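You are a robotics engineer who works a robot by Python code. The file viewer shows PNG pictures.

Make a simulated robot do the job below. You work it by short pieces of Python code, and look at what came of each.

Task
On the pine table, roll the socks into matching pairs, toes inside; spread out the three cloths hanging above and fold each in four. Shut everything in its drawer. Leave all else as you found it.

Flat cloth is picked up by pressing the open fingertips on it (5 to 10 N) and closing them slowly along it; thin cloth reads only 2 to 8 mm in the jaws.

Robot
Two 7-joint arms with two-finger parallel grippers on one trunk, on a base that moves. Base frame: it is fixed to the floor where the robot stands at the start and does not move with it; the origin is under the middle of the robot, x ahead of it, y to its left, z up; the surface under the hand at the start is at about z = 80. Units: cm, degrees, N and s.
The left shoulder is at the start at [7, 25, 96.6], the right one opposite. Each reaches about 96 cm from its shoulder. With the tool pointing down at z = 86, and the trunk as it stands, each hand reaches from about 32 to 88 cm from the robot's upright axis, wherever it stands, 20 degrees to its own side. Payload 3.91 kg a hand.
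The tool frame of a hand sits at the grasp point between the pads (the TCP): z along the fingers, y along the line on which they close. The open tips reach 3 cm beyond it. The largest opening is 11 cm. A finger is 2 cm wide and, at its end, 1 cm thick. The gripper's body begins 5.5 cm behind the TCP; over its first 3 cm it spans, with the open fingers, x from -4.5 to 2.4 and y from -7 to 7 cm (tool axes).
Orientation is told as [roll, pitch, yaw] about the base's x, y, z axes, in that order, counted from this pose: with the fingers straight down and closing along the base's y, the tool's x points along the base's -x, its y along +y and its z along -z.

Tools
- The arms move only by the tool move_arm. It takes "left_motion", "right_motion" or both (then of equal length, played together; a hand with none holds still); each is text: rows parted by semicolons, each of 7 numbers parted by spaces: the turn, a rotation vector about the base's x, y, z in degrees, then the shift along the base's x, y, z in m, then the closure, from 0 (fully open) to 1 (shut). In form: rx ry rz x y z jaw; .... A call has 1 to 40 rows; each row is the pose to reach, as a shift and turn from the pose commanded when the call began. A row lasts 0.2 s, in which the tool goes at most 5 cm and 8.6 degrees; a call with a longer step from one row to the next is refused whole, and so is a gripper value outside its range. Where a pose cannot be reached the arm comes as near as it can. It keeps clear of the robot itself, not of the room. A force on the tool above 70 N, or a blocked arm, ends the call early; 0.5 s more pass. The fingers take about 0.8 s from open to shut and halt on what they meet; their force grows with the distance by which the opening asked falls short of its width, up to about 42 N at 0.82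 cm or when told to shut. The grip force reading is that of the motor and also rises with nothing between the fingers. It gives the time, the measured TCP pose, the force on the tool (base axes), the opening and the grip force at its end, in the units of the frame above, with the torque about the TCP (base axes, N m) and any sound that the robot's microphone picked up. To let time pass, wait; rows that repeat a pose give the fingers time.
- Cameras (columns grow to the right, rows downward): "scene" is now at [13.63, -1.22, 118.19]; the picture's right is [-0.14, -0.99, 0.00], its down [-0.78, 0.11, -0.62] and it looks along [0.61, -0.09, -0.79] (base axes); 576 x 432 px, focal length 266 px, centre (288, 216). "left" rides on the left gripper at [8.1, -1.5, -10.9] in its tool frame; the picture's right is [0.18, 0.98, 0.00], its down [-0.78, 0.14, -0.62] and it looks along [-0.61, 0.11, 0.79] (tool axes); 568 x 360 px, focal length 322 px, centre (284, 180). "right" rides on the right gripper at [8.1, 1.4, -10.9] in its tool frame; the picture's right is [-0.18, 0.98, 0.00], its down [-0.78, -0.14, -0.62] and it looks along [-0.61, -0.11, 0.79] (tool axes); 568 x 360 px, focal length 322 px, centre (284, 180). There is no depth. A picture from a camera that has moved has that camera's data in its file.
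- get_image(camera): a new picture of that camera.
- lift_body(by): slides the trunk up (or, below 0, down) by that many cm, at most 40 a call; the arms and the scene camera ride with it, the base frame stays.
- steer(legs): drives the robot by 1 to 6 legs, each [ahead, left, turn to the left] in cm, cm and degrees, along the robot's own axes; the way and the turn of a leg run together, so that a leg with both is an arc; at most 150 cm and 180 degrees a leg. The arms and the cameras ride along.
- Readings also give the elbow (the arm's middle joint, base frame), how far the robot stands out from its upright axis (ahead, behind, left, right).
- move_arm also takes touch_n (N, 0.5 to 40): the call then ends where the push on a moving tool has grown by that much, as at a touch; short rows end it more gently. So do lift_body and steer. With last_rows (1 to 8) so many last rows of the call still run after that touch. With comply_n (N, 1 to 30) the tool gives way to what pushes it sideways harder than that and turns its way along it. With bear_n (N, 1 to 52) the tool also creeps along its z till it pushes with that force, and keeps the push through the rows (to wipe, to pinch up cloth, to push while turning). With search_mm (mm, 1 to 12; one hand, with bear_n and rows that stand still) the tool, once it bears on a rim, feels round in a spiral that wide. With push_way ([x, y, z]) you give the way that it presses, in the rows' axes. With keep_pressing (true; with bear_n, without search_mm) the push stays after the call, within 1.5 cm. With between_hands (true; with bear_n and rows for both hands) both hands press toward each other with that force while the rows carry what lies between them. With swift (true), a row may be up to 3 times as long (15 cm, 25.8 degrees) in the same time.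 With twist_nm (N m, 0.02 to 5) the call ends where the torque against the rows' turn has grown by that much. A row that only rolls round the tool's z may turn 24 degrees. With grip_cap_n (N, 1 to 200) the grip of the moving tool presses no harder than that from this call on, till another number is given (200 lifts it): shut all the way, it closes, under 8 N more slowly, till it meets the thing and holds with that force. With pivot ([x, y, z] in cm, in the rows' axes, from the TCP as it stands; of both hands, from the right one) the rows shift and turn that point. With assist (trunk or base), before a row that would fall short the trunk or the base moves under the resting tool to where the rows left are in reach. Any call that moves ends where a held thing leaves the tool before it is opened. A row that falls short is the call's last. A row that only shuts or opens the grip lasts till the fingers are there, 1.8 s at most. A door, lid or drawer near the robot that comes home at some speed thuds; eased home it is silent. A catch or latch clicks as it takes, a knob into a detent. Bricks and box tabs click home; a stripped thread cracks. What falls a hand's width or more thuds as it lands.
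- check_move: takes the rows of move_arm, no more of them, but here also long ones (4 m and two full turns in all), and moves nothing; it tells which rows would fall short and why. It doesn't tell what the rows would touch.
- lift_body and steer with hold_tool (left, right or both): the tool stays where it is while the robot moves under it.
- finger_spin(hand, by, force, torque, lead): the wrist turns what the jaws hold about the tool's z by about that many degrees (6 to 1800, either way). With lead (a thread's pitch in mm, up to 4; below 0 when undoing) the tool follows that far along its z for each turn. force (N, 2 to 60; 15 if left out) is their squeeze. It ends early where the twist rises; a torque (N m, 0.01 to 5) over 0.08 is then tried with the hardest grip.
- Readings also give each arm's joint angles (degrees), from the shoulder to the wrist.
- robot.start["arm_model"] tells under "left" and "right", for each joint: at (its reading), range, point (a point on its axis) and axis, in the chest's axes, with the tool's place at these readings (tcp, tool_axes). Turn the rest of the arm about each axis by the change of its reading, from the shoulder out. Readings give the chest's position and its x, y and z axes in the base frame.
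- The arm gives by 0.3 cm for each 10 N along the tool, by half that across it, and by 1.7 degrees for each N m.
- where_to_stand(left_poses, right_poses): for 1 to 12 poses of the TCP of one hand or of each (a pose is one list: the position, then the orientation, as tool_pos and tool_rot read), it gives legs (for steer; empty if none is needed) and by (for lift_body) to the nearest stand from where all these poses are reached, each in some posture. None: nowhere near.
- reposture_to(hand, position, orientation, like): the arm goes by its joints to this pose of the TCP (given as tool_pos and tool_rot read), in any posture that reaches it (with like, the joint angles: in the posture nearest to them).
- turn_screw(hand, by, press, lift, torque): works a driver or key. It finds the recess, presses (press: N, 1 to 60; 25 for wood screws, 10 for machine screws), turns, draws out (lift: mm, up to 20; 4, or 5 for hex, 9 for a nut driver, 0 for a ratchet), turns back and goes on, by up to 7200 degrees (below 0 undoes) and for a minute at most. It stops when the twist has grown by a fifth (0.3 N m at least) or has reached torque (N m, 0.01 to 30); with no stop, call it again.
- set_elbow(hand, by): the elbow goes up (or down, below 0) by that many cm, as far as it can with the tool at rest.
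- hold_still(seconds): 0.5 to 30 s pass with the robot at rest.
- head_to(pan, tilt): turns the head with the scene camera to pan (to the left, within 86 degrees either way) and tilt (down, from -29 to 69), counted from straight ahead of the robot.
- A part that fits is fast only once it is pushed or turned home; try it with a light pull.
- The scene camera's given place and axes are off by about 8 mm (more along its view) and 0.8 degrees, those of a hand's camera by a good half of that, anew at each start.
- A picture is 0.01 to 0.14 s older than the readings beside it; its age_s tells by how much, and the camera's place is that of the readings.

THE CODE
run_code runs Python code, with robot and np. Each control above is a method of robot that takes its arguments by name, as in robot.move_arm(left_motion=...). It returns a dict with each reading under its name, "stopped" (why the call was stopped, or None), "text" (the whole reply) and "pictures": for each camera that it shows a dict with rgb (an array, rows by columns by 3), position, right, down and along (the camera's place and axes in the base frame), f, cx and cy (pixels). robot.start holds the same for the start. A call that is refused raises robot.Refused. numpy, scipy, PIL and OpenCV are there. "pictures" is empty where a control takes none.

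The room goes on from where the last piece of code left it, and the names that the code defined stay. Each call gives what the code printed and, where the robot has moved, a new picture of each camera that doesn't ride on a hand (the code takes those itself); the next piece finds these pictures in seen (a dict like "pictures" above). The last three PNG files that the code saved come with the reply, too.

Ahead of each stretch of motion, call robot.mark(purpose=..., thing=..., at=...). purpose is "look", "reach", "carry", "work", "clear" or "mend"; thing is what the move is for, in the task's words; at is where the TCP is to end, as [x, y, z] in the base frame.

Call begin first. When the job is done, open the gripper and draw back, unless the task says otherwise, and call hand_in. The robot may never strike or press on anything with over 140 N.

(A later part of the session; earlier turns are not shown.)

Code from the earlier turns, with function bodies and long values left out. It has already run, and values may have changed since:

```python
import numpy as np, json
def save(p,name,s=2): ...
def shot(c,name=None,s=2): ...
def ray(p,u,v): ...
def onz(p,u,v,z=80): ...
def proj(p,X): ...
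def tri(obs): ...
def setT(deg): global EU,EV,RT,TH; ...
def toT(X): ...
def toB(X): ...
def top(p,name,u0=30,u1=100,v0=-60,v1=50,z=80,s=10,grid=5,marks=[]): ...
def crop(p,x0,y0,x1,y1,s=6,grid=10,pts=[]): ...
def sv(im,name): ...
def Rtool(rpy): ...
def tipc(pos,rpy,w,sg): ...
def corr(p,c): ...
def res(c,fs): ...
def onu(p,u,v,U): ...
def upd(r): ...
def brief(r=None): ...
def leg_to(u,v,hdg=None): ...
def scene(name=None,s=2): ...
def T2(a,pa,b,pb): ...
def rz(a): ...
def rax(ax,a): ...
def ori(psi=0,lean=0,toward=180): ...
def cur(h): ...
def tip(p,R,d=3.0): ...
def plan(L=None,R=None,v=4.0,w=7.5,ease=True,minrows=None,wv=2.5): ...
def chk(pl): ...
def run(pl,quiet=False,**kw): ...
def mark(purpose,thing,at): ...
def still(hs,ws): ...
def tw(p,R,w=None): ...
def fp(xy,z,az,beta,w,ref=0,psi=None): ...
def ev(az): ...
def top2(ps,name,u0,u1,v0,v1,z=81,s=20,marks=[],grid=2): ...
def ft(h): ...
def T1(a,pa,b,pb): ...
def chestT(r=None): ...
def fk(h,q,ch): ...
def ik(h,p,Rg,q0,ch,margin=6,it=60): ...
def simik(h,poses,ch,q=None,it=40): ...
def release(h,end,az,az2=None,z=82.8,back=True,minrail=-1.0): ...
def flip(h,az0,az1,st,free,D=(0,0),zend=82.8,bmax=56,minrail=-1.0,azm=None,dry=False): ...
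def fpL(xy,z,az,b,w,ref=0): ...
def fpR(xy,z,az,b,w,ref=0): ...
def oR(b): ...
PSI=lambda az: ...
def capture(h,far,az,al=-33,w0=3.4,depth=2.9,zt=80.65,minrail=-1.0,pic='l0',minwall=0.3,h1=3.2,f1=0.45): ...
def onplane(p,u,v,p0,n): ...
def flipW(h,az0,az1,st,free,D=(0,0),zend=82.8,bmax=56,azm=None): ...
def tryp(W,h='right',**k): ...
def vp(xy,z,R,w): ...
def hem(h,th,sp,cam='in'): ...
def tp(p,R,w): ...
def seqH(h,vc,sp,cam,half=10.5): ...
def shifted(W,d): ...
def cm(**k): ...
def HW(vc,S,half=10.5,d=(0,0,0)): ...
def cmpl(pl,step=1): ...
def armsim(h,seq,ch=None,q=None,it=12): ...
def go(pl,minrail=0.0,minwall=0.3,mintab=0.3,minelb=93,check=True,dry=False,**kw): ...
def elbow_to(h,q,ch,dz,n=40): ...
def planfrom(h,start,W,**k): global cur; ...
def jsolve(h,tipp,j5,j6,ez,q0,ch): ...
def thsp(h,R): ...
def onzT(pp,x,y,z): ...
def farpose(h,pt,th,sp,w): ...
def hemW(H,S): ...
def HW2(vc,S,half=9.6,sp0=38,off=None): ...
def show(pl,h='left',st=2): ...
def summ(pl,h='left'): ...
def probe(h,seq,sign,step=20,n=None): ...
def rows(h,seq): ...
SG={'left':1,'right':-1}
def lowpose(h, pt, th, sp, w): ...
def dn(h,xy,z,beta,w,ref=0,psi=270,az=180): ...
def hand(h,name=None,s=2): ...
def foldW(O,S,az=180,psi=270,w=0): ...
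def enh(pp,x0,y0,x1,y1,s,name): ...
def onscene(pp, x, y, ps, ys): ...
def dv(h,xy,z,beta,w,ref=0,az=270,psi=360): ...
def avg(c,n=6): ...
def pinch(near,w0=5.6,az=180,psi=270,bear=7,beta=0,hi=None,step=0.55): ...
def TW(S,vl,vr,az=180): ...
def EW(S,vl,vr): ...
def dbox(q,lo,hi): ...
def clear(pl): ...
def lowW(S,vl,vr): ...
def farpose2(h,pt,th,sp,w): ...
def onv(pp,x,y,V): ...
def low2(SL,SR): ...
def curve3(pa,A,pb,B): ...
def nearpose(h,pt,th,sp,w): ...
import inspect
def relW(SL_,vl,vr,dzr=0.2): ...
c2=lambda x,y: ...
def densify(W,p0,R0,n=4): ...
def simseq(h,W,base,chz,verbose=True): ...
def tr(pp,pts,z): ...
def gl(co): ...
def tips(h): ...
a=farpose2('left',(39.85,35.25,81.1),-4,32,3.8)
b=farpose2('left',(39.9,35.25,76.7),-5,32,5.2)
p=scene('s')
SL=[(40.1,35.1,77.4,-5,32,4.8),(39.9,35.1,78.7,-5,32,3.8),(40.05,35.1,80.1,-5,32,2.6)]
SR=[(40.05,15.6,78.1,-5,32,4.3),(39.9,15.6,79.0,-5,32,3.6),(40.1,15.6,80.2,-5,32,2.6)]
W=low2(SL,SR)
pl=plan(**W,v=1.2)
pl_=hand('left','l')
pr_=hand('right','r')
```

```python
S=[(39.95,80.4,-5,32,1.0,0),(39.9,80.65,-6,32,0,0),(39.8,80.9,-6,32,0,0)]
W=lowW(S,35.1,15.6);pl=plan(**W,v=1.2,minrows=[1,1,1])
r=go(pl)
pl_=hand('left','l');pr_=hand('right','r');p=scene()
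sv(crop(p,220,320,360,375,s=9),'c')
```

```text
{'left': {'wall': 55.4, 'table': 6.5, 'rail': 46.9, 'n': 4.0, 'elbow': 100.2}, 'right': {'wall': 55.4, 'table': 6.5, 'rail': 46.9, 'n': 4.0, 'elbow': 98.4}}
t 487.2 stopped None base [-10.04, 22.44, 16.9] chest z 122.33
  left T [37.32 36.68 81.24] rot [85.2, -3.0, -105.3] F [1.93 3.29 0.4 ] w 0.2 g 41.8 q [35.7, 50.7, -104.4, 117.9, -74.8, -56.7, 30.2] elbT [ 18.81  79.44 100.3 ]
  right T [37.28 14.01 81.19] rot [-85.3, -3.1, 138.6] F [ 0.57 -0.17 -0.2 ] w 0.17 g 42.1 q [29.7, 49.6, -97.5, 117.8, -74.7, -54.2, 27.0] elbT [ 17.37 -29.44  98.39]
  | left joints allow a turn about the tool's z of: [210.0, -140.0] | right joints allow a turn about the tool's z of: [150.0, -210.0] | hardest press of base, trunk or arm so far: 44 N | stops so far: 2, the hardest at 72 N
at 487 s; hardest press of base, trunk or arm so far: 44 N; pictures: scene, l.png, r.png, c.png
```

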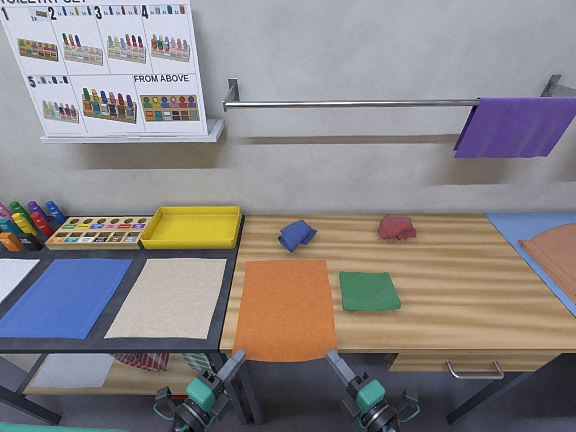

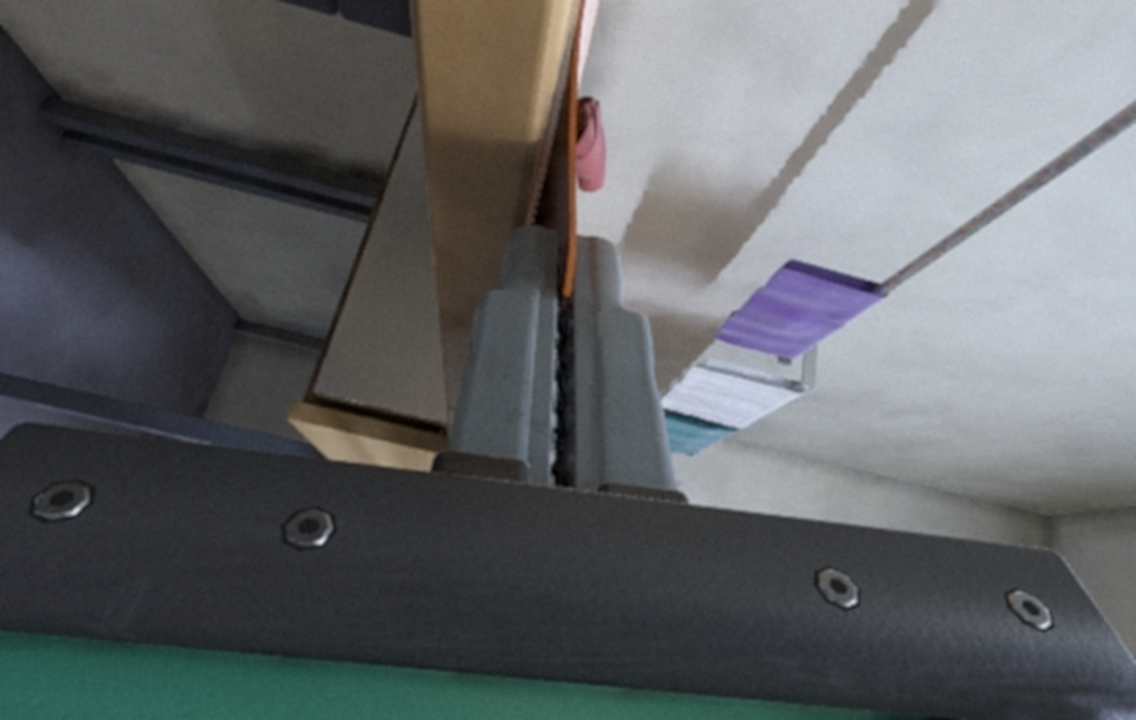

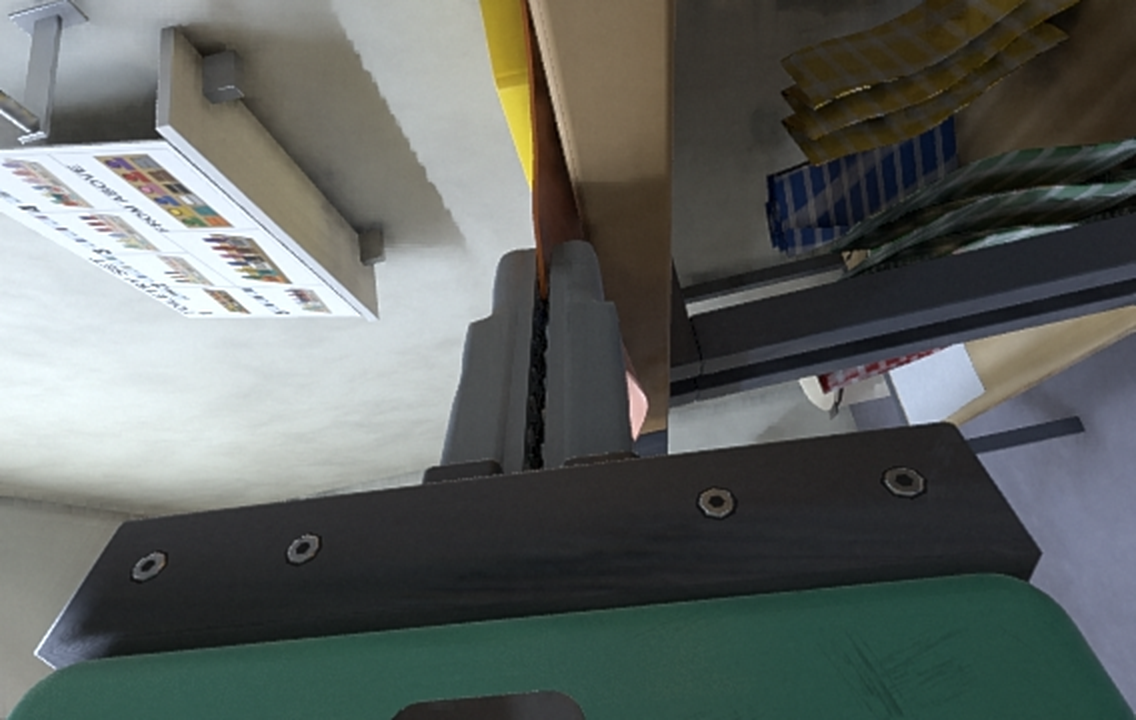

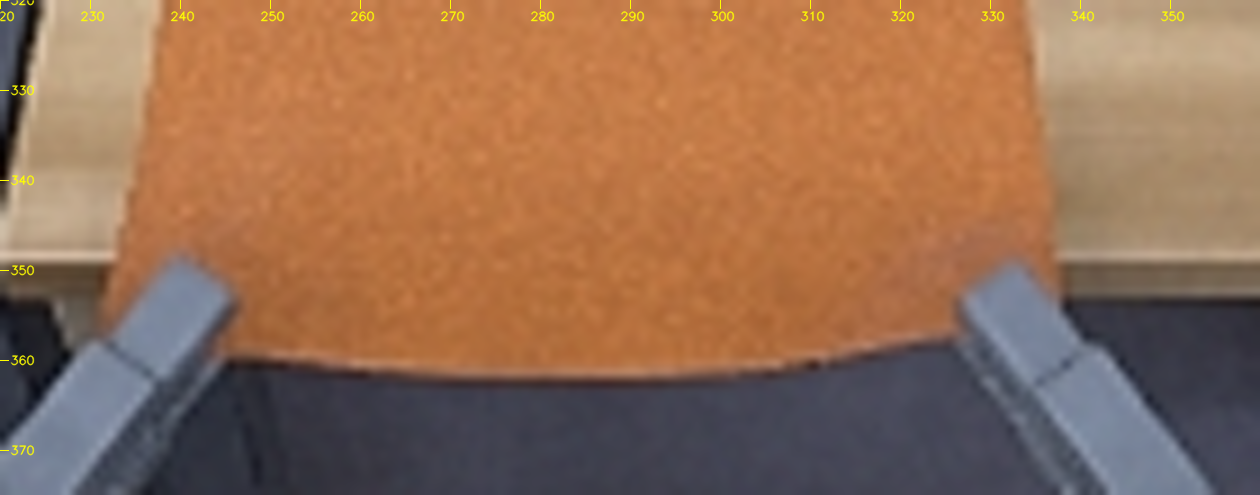

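```python
print('hem',onzT(p,490,719,80.9),onzT(p,652,714.6,80.9),ft('left'),ft('right'))
S=[(35.2,82.6,-10,32,0,0),(36.3,85.6,-20,32,0,0),(39.7,89,-36,31,0,0.05),(43.6,91,-55,30,0,0.1),(48.3,91.3,-75,29,0,0.15),(53.5,89,-92,28,0,0.2),(58,85.2,-102,28,0,0.2)]
W=EW(S,35.1,15.6);pl=plan(**W,v=3.0)
print(summ(pl,'left'));print(summ(pl,'right'));print([round(o[0][5]) for o in armsim('left',pl['left'])])
mark('work','orange cloth',W['L'][-1][0])
r=go(pl)
p=scene('s');pl_=hand('left','l');pr_=hand('right','r')
```

```text
hem [38.42 34.41 80.9 ] [38.87 16.09 80.9 ] [39.84 35.09 80.99] [39.81 15.6  80.94]
end q [  81.   34. -103.   80.  116.  -60.  -52.] elb 100..121 j5 -74..116 maxstep 17 err 0.0
end q [ 75.  34. -94.  81. 109. -64. -48.] elb 99..117 j5 -74..109 maxstep 17 err 0.0
[-58, -58, -56, -53, -52, -51, -49, -47, -45, -43, -42, -44, -49, -53, -58, -60]
{'left': {'wall': 23.0, 'table': 6.9, 'rail': 10.4, 'n': 16.0, 'elbow': 100.3}, 'right': {'wall': 23.0, 'table': 9.1, 'rail': 10.4, 'n': 16.0, 'elbow': 98.5}}
t 491.5 stopped None base [-10.04, 22.44, 16.9] chest z 122.22
  left T [58.51 36.67 87.76] rot [-13.5, -27.4, -67.1] F [1.26 0.04 1.7 ] w 0.2 g 41.8 q [80.6, 34.5, -102.3, 82.2, 115.2, -60.1, -50.9] elbT [ 37.1   70.81 116.31]
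  right T [58.72 13.93 87.81] rot [13.5, -27.1, 100.3] F [ 0.45  1.85 -0.1 ] w 0.17 g 42.8 q [74.5, 34.3, -92.4, 82.1, 107.6, -65.0, -47.0] elbT [ 36.91 -21.09 113.1 ]
  | left joints allow a turn about the tool's z of: [120.0, -250.0] | right joints allow a turn about the tool's z of: [250.0, -120.0] | hardest press of base, trunk or arm so far: 44 N | stops so far: 2, the hardest at 72 N
at 492 s; hardest press of base, trunk or arm so far: 44 N; pictures: scene, s.png, l.png, r.png
```

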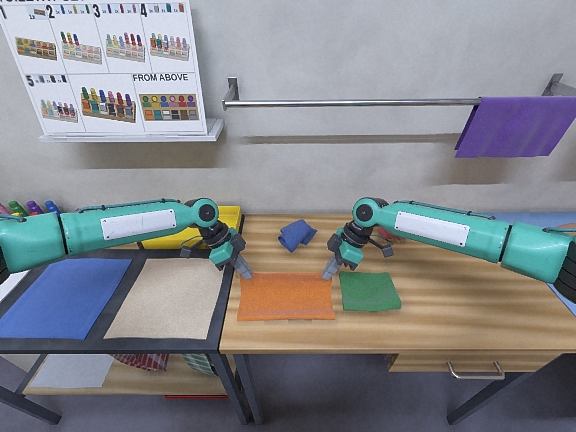

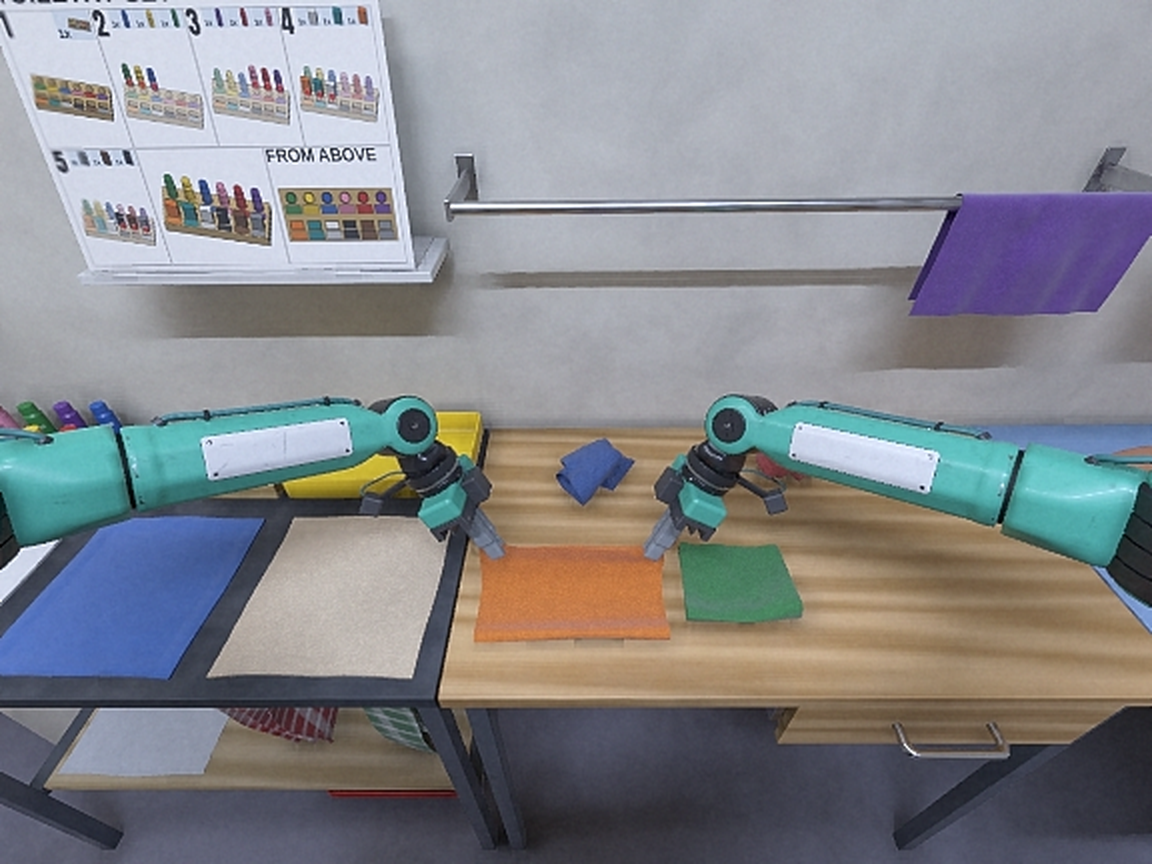

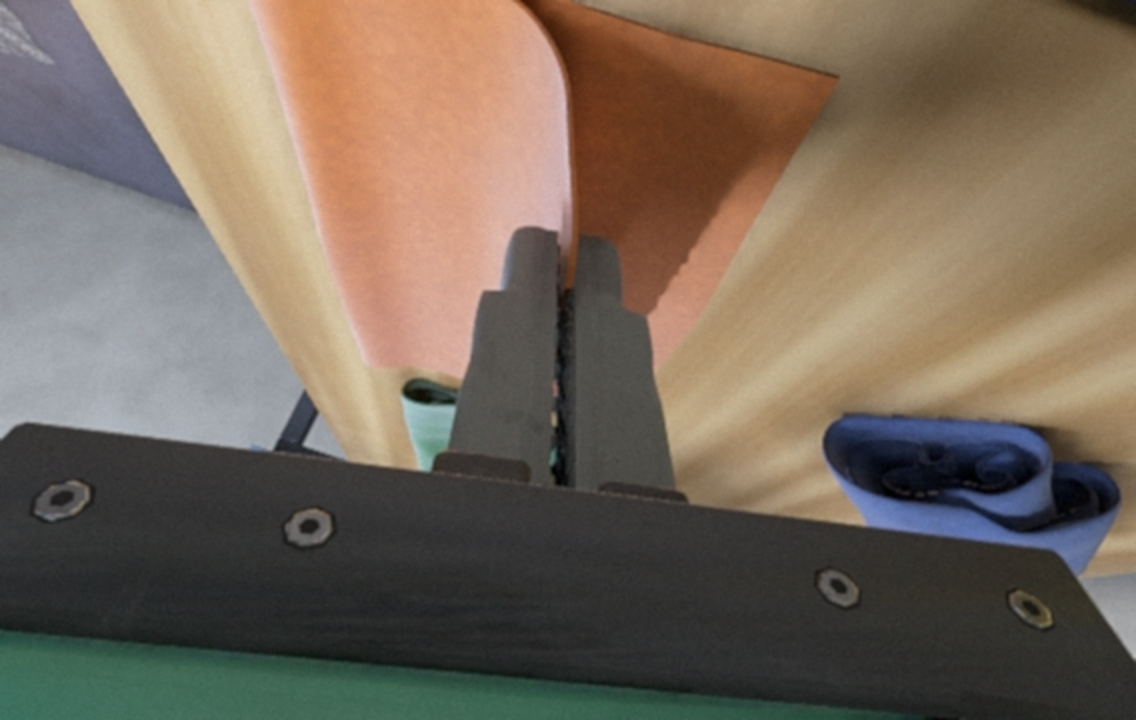

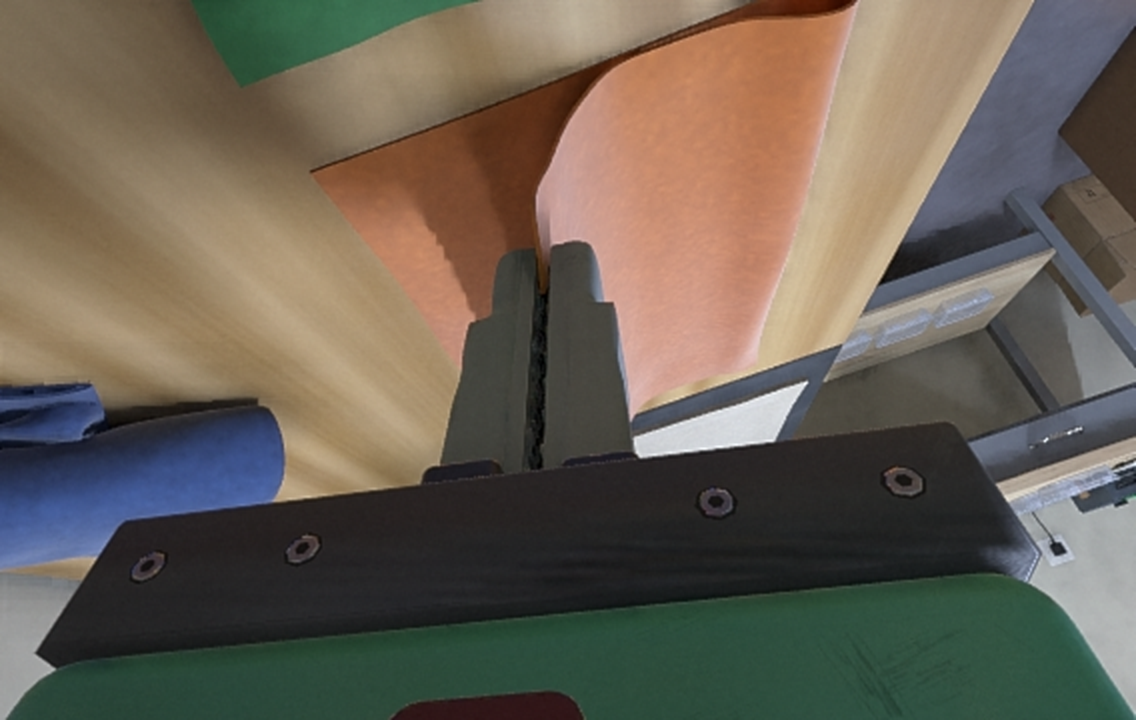

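```python
cl=onzT(pl_,838,77,80.3);cr=onzT(pr_,311,172,80.4);print(cl,cr,onzT(p,570,547,80.2))
print('fold',onzT(p,476,641,80.8),onzT(p,670,638,80.8))
def ontool(h,pp,x,y):
    o,d=ray(pp,x/2,y/2);o=toT(o);d=toT(d);pa,Ra=cur(h);return None
print(np.round(toT(onz(p,242,273.5,80.2)),1))
```

```text
[62.58 39.1  80.3 ] [63.24 13.89 80.4 ] [63.04 25.66 80.2 ]
fold [47.91 37.35 80.8 ] [48.25 12.84 80.8 ]
[63.1 38.5 80.2]
at 492 s; hardest press of base, trunk or arm so far: 44 N; pictures: none, as the robot has not moved
```

```python
sv(crop(p,225,258,355,328,s=9),'c')
top2([pl_,pr_],'t',44,68,8,44,z=80.3,s=18)
```

```text
at 492 s; hardest press of base, trunk or arm so far: 44 N; pictures: c.png, t.png
```

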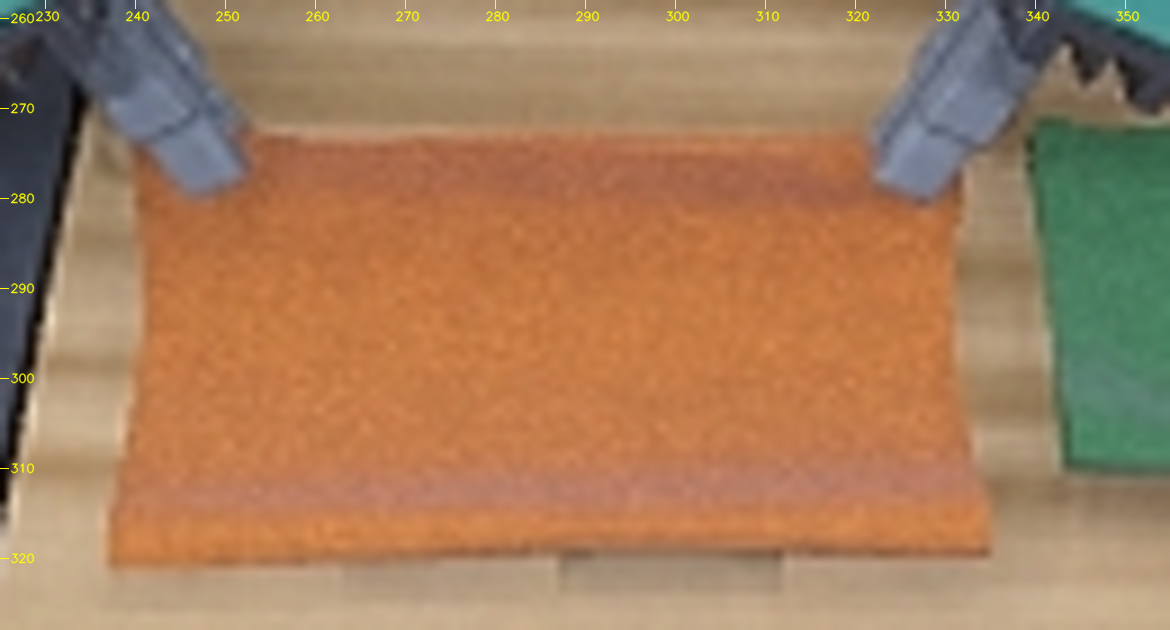

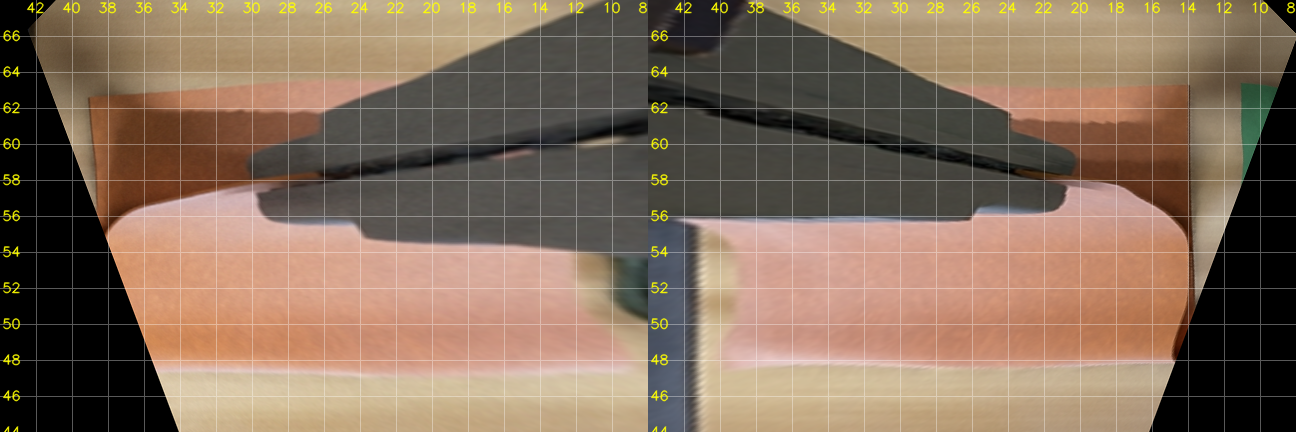

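```python
def two(SL_,SR_,f=None):
    f=f or (lambda h,q: tp(q[:3],hem(h,q[3],q[4],'out'),q[5]))
    return {'L':[f('left',q) for q in SL_],'R':[f('right',q) for q in SR_]}
W=two([(60.0,35.7,83.2,-106,28,0),(61.1,35.9,81.55,-109,28,0)],[(60.7,15.8,83.3,-106,28,0),(62.0,16.0,81.75,-109,28,0)])
pl=plan(**W,v=2,w=4)
r=go(pl)
pl_=hand('left','l');pr_=hand('right','r')
```

```text
{'left': {'wall': 17.6, 'table': 1.7, 'rail': 8.3, 'n': 4.0, 'elbow': 113.1}, 'right': {'wall': 16.7, 'table': 5.5, 'rail': 7.6, 'n': 4.0, 'elbow': 110.5}}
t 493.0 stopped None base [-10.04, 22.44, 16.9] chest z 122.22
  left T [61.95 37.33 84.11] rot [-21.4, -26.2, -63.2] F [0.46 0.49 1.7 ] w 0.2 g 42.2 q [76.0, 27.7, -99.9, 65.2, 120.7, -69.0, -58.6] elbT [ 38.81  66.66 113.11]
  right T [62.74 14.57 84.26] rot [21.3, -26.5, 96.9] F [0.46 1.53 0.5 ] w 0.17 g 42.1 q [71.4, 25.4, -90.4, 63.1, 113.2, -72.8, -55.7] elbT [ 38.98 -15.55 110.39]
  | left joints allow a turn about the tool's z of: [110.0, -250.0] | right joints allow a turn about the tool's z of: [250.0, -110.0] | hardest press of base, trunk or arm so far: 44 N | stops so far: 2, the hardest at 72 N
at 493 s; hardest press of base, trunk or arm so far: 44 N; pictures: scene, l.png, r.png
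```

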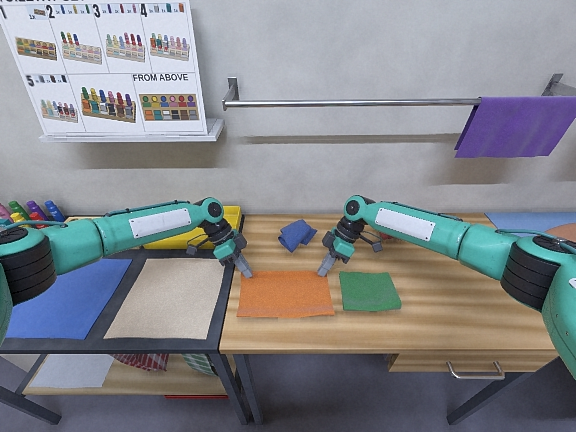

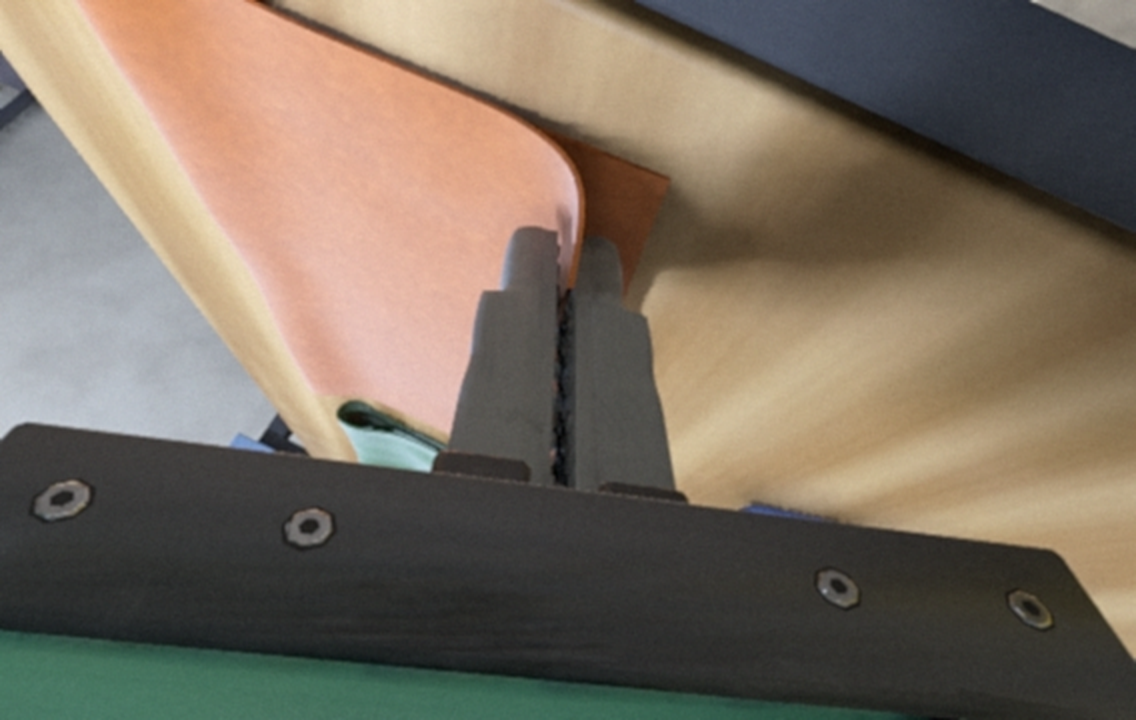

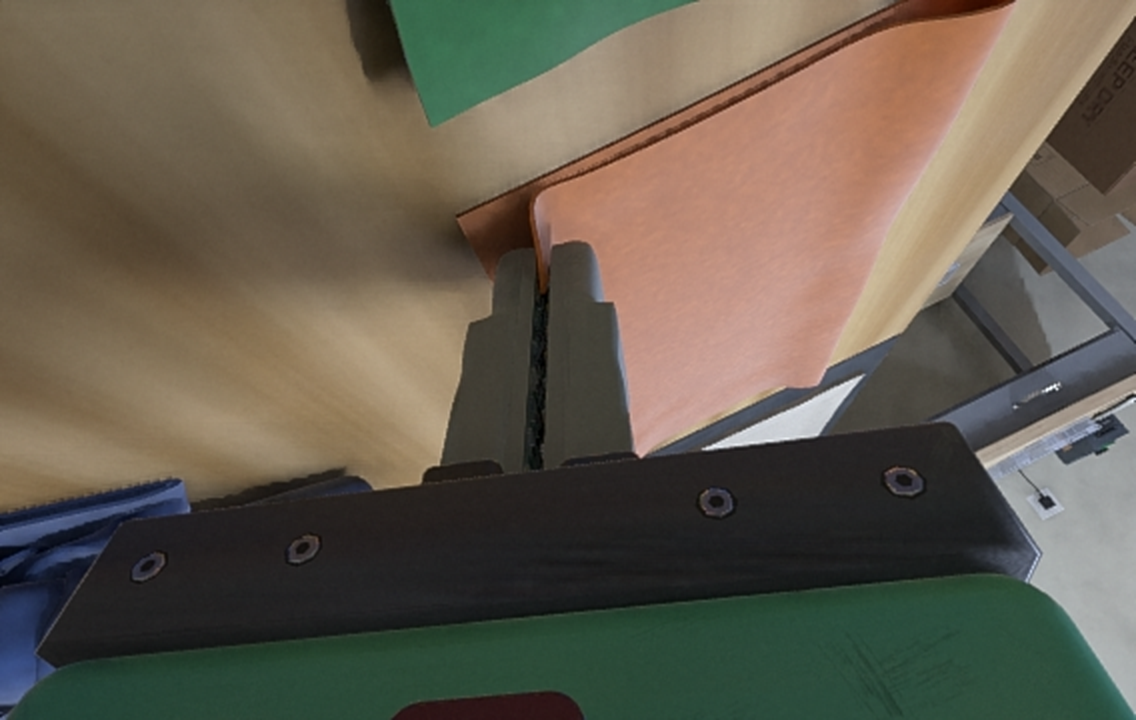

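```python
npz=lambda h,q: nearpose(h,q[:3],*q[3:])
W=two([(61.2,35.9,82.15,-105,28,1.6),(62.9,35.9,82.4,-100,28,1.8),(63.3,35.9,86,-94,27,2.2),(58,36,91,-75,24,3)],
      [(62.1,16.0,82.35,-105,28,1.6),(63.6,16.0,82.6,-100,28,1.8),(64.0,16.0,86,-96,26,2.6),(61,17,91,-92,16,5)],npz)
pl=plan(**W,v=2.8,w=6.5,minrows=[2,1,1,1])
mark('clear','orange cloth',W['L'][-1][0])
r=go(pl)
p=scene('s');pl_=hand('left','l');pr_=hand('right','r')
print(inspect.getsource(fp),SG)
```

```text
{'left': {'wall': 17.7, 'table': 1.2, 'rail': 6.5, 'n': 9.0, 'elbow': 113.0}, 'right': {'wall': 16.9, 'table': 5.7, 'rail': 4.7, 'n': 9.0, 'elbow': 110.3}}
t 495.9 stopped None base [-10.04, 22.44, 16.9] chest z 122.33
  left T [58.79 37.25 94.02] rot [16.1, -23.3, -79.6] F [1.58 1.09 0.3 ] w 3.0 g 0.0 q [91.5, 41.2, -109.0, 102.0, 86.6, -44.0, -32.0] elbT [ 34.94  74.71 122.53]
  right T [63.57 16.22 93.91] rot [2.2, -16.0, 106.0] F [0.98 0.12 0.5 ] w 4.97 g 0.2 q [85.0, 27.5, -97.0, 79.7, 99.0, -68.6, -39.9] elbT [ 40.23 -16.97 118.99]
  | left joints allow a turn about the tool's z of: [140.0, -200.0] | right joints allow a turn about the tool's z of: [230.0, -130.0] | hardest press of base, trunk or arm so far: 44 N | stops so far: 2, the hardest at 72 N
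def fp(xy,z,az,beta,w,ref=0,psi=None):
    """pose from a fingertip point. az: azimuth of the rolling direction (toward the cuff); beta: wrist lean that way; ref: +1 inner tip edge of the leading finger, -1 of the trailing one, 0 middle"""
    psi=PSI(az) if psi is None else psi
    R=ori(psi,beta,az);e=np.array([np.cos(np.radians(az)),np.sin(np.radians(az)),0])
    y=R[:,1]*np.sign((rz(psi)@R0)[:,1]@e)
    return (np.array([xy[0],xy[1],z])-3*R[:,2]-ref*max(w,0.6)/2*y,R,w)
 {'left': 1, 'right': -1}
at 496 s; hardest press of base, trunk or arm so far: 44 N; pictures: scene, s.png, l.png, r.png
```

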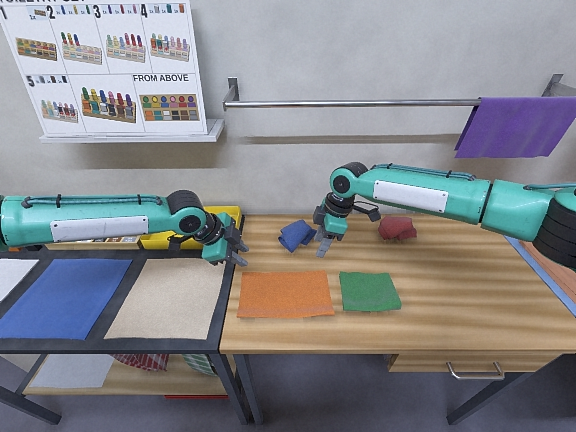

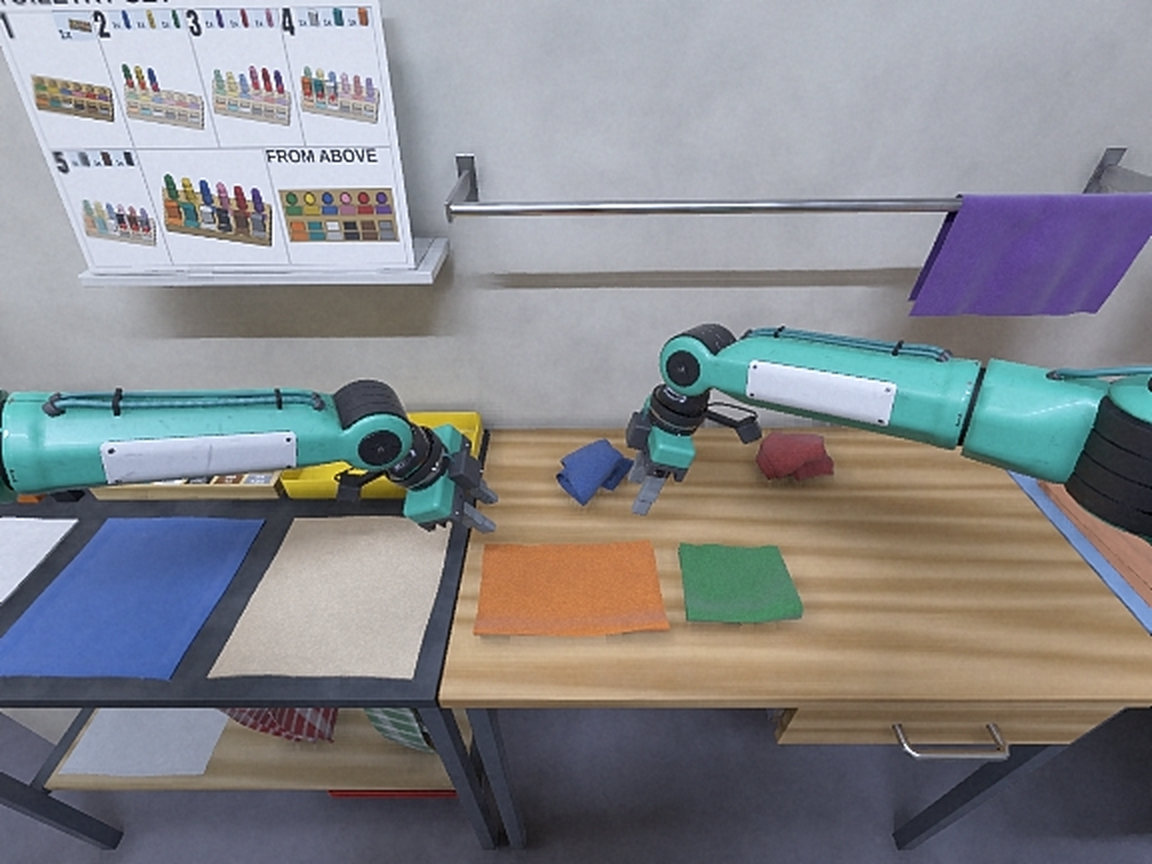

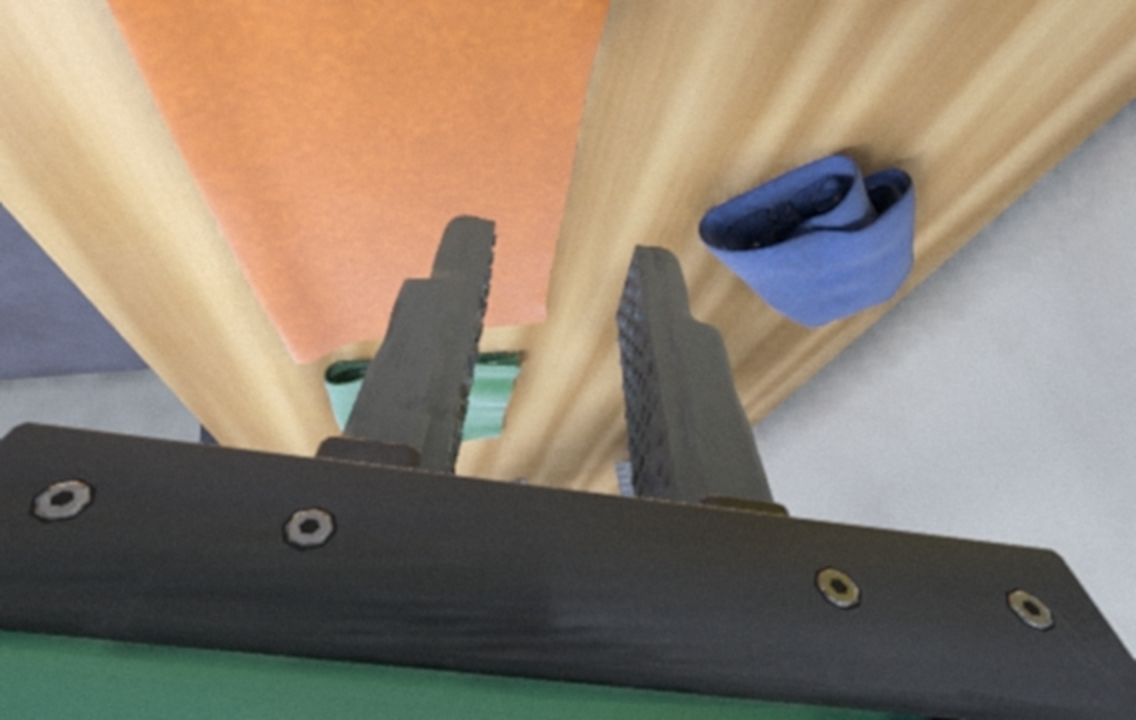

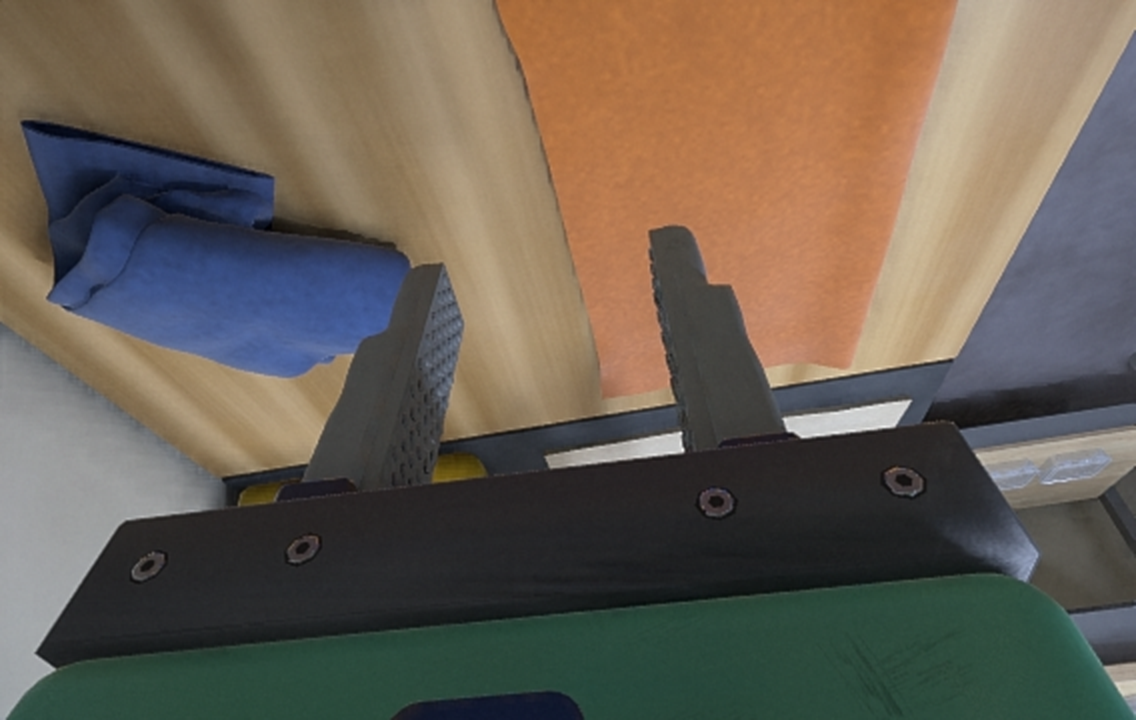

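```python
C4=np.array([onzT(p,484,545,80.4),onzT(p,651,541,80.4),onzT(p,668,629,80.8),onzT(p,474,633,80.8)]);print(C4,C4.mean(0))
ang=np.degrees(np.arctan2((C4[0]+C4[3]-C4[1]-C4[2])[0],(C4[0]+C4[3]-C4[1]-C4[2])[1]));print('long axis tilt',ang)
def dz_(h,u,v,z,psi,w): return tp((u,v,z),ori(psi,0),w)
print(np.round(cur('right')[1],2));print(np.round(ori(-270),2))
WR=[dz_('right',59,21,89.5,-300,8),dz_('right',56.6,25.3,86,-340,10),dz_('right',56.3,25.9,81.5,-358,10)]
WL=[farpose2('left',(48,34.5,90),-50,24,3.5),farpose2('left',(39.8,32.5,85.5),-22,27,4),farpose2('left',(39.0,31.5,79.3),-6,30,4.2)]
pl=plan(L=WL,R=WR)
go(pl,dry=True);print(summ(pl,'left'));print(summ(pl,'right'))
for q in pl['left']: print(np.round(q[0]+3*q[1][:,2],1),end=' ')
```

```text
[[63.4  38.53 80.4 ]
 [64.03 13.55 80.4 ]
 [49.55 12.94 80.8 ]
 [49.06 37.82 80.8 ]] [56.51 25.71 80.6 ]
long axis tilt -1.2868127377535652
[[-0.01 -1.   -0.04]
 [-0.96  0.    0.28]
 [-0.28  0.04 -0.96]]
[[ 0. -1.  0.]
 [-1. -0.  0.]
 [ 0.  0. -1.]]
{'left': {'wall': 27.7, 'table': 7.9, 'rail': 16.1, 'n': 14.0, 'elbow': 100.0}, 'right': {'wall': 20.1, 'table': 10.0, 'rail': 7.9, 'n': 14.0, 'elbow': 116.7}}
every row is in reach
end q [  46.   42. -117.  118.  -66.  -69.   27.] elb 100..123 j5 -66..80 maxstep 15 err 0.0
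end q [  83.   11. -108.   80.   86.  -69.   69.] elb 117..121 j5 86..98 maxstep 11 err 0.0
[58.2 35.8 91.4] [55.9 35.5 91.4] [53.7 35.2 91.3] [51.6 34.9 91.3] [49.7 34.6 91.1] [47.9 34.2 91. ] [46.1 33.9 90.6] [44.3 33.5 90. ] [42.7 33.2 89.3] [41.4 32.8 88.3] [40.5 32.5 87.2] [39.8 32.1 85.4] [39.3 31.7 82.7] [39.2 31.5 81.4]
at 496 s; hardest press of base, trunk or arm so far: 44 N; pictures: scene
```

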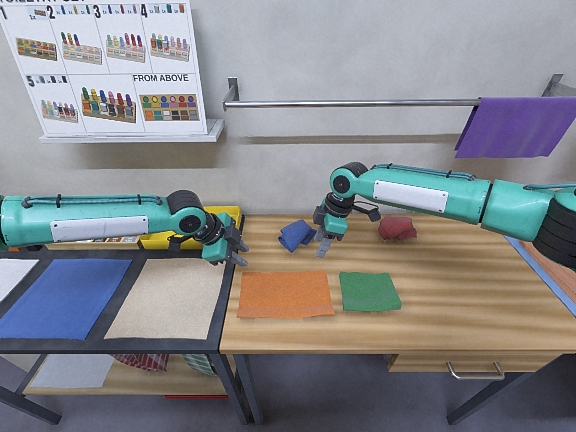

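```python
WR=[dz_('right',59,21,89.5,-300,8),dz_('right',56.7,25.5,86,-342,10),dz_('right',56.5,26.1,81.3,-361,10)]
pl=plan(L=WL,R=WR)
mark('reach','orange cloth',WR[-1][0])
r=go(pl)
z0=81.3
WR=[dz_('right',56.5,26.1,z0,-361,10),dz_('right',56.0,26.7,z0,-331,10),dz_('right',55.3,26.8,z0,-300,10),dz_('right',54.6,26.6,z0,-268,10)]
pl=plan(R=WR,w=7.5,minrows=[1,1,1,1])
mark('work','orange cloth',WR[-1][0])
r=go(pl,bear_n=3)
p=scene('s');pr_=hand('right','r');pl_=hand('left','l')
```

```text
{'left': {'wall': 27.8, 'table': 7.9, 'rail': 16.2, 'n': 14.0, 'elbow': 100.1}, 'right': {'wall': 20.1, 'table': 9.8, 'rail': 8.0, 'n': 14.0, 'elbow': 116.6}}
t 499.1 stopped None base [-10.04, 22.44, 16.9] chest z 122.16
  left T [36.57 33.04 81.75] rot [85.0, -2.8, -103.1] F [1.15 2.79 0.1 ] w 4.2 g 0.1 q [45.2, 42.3, -117.0, 119.1, -66.7, -69.7, 25.9] elbT [24.7  75.38 99.9 ]
  right T [56.51 26.12 84.26] rot [0.2, 0.1, 15.4] F [0.95 0.03 0.4 ] w 9.97 g 0.0 q [83.0, 11.2, -108.5, 80.3, 86.1, -69.0, 72.5] elbT [ 43.14  -6.18 116.69]
  | left joints allow a turn about the tool's z of: [210.0, -150.0] | right joints allow a turn about the tool's z of: [100.0, -240.0] | hardest press of base, trunk or arm so far: 44 N | stops so far: 2, the hardest at 72 N
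{'right': {'wall': 26.7, 'table': 9.8, 'rail': 15.9, 'n': 15.0, 'elbow': 116.6}}
t 502.5 stopped None base [-10.04, 22.44, 16.9] chest z 122.16
  left T [36.55 33.01 81.7 ] rot [84.9, -2.9, -103.0] F [1.15 2.79 0.2 ] w 4.2 g 0.1 q [45.2, 42.3, -117.0, 119.0, -66.4, -69.7, 25.9] elbT [24.77 75.27 99.91]
  right T [54.63 26.65 83.5 ] rot [-0.1, -0.1, 108.9] F [ 0.77 -0.23  3.1 ] w 9.97 g 0.0 q [81.9, 11.3, -108.4, 83.0, 83.9, -69.1, -17.8] elbT [ 43.06  -6.12 116.01]
  | right joints allow a turn about the tool's z of: [190.0, -150.0] | hardest press of base, trunk or arm so far: 44 N | stops so far: 2, the hardest at 72 N
at 502 s; hardest press of base, trunk or arm so far: 44 N; pictures: scene, s.png, r.png, l.png
```

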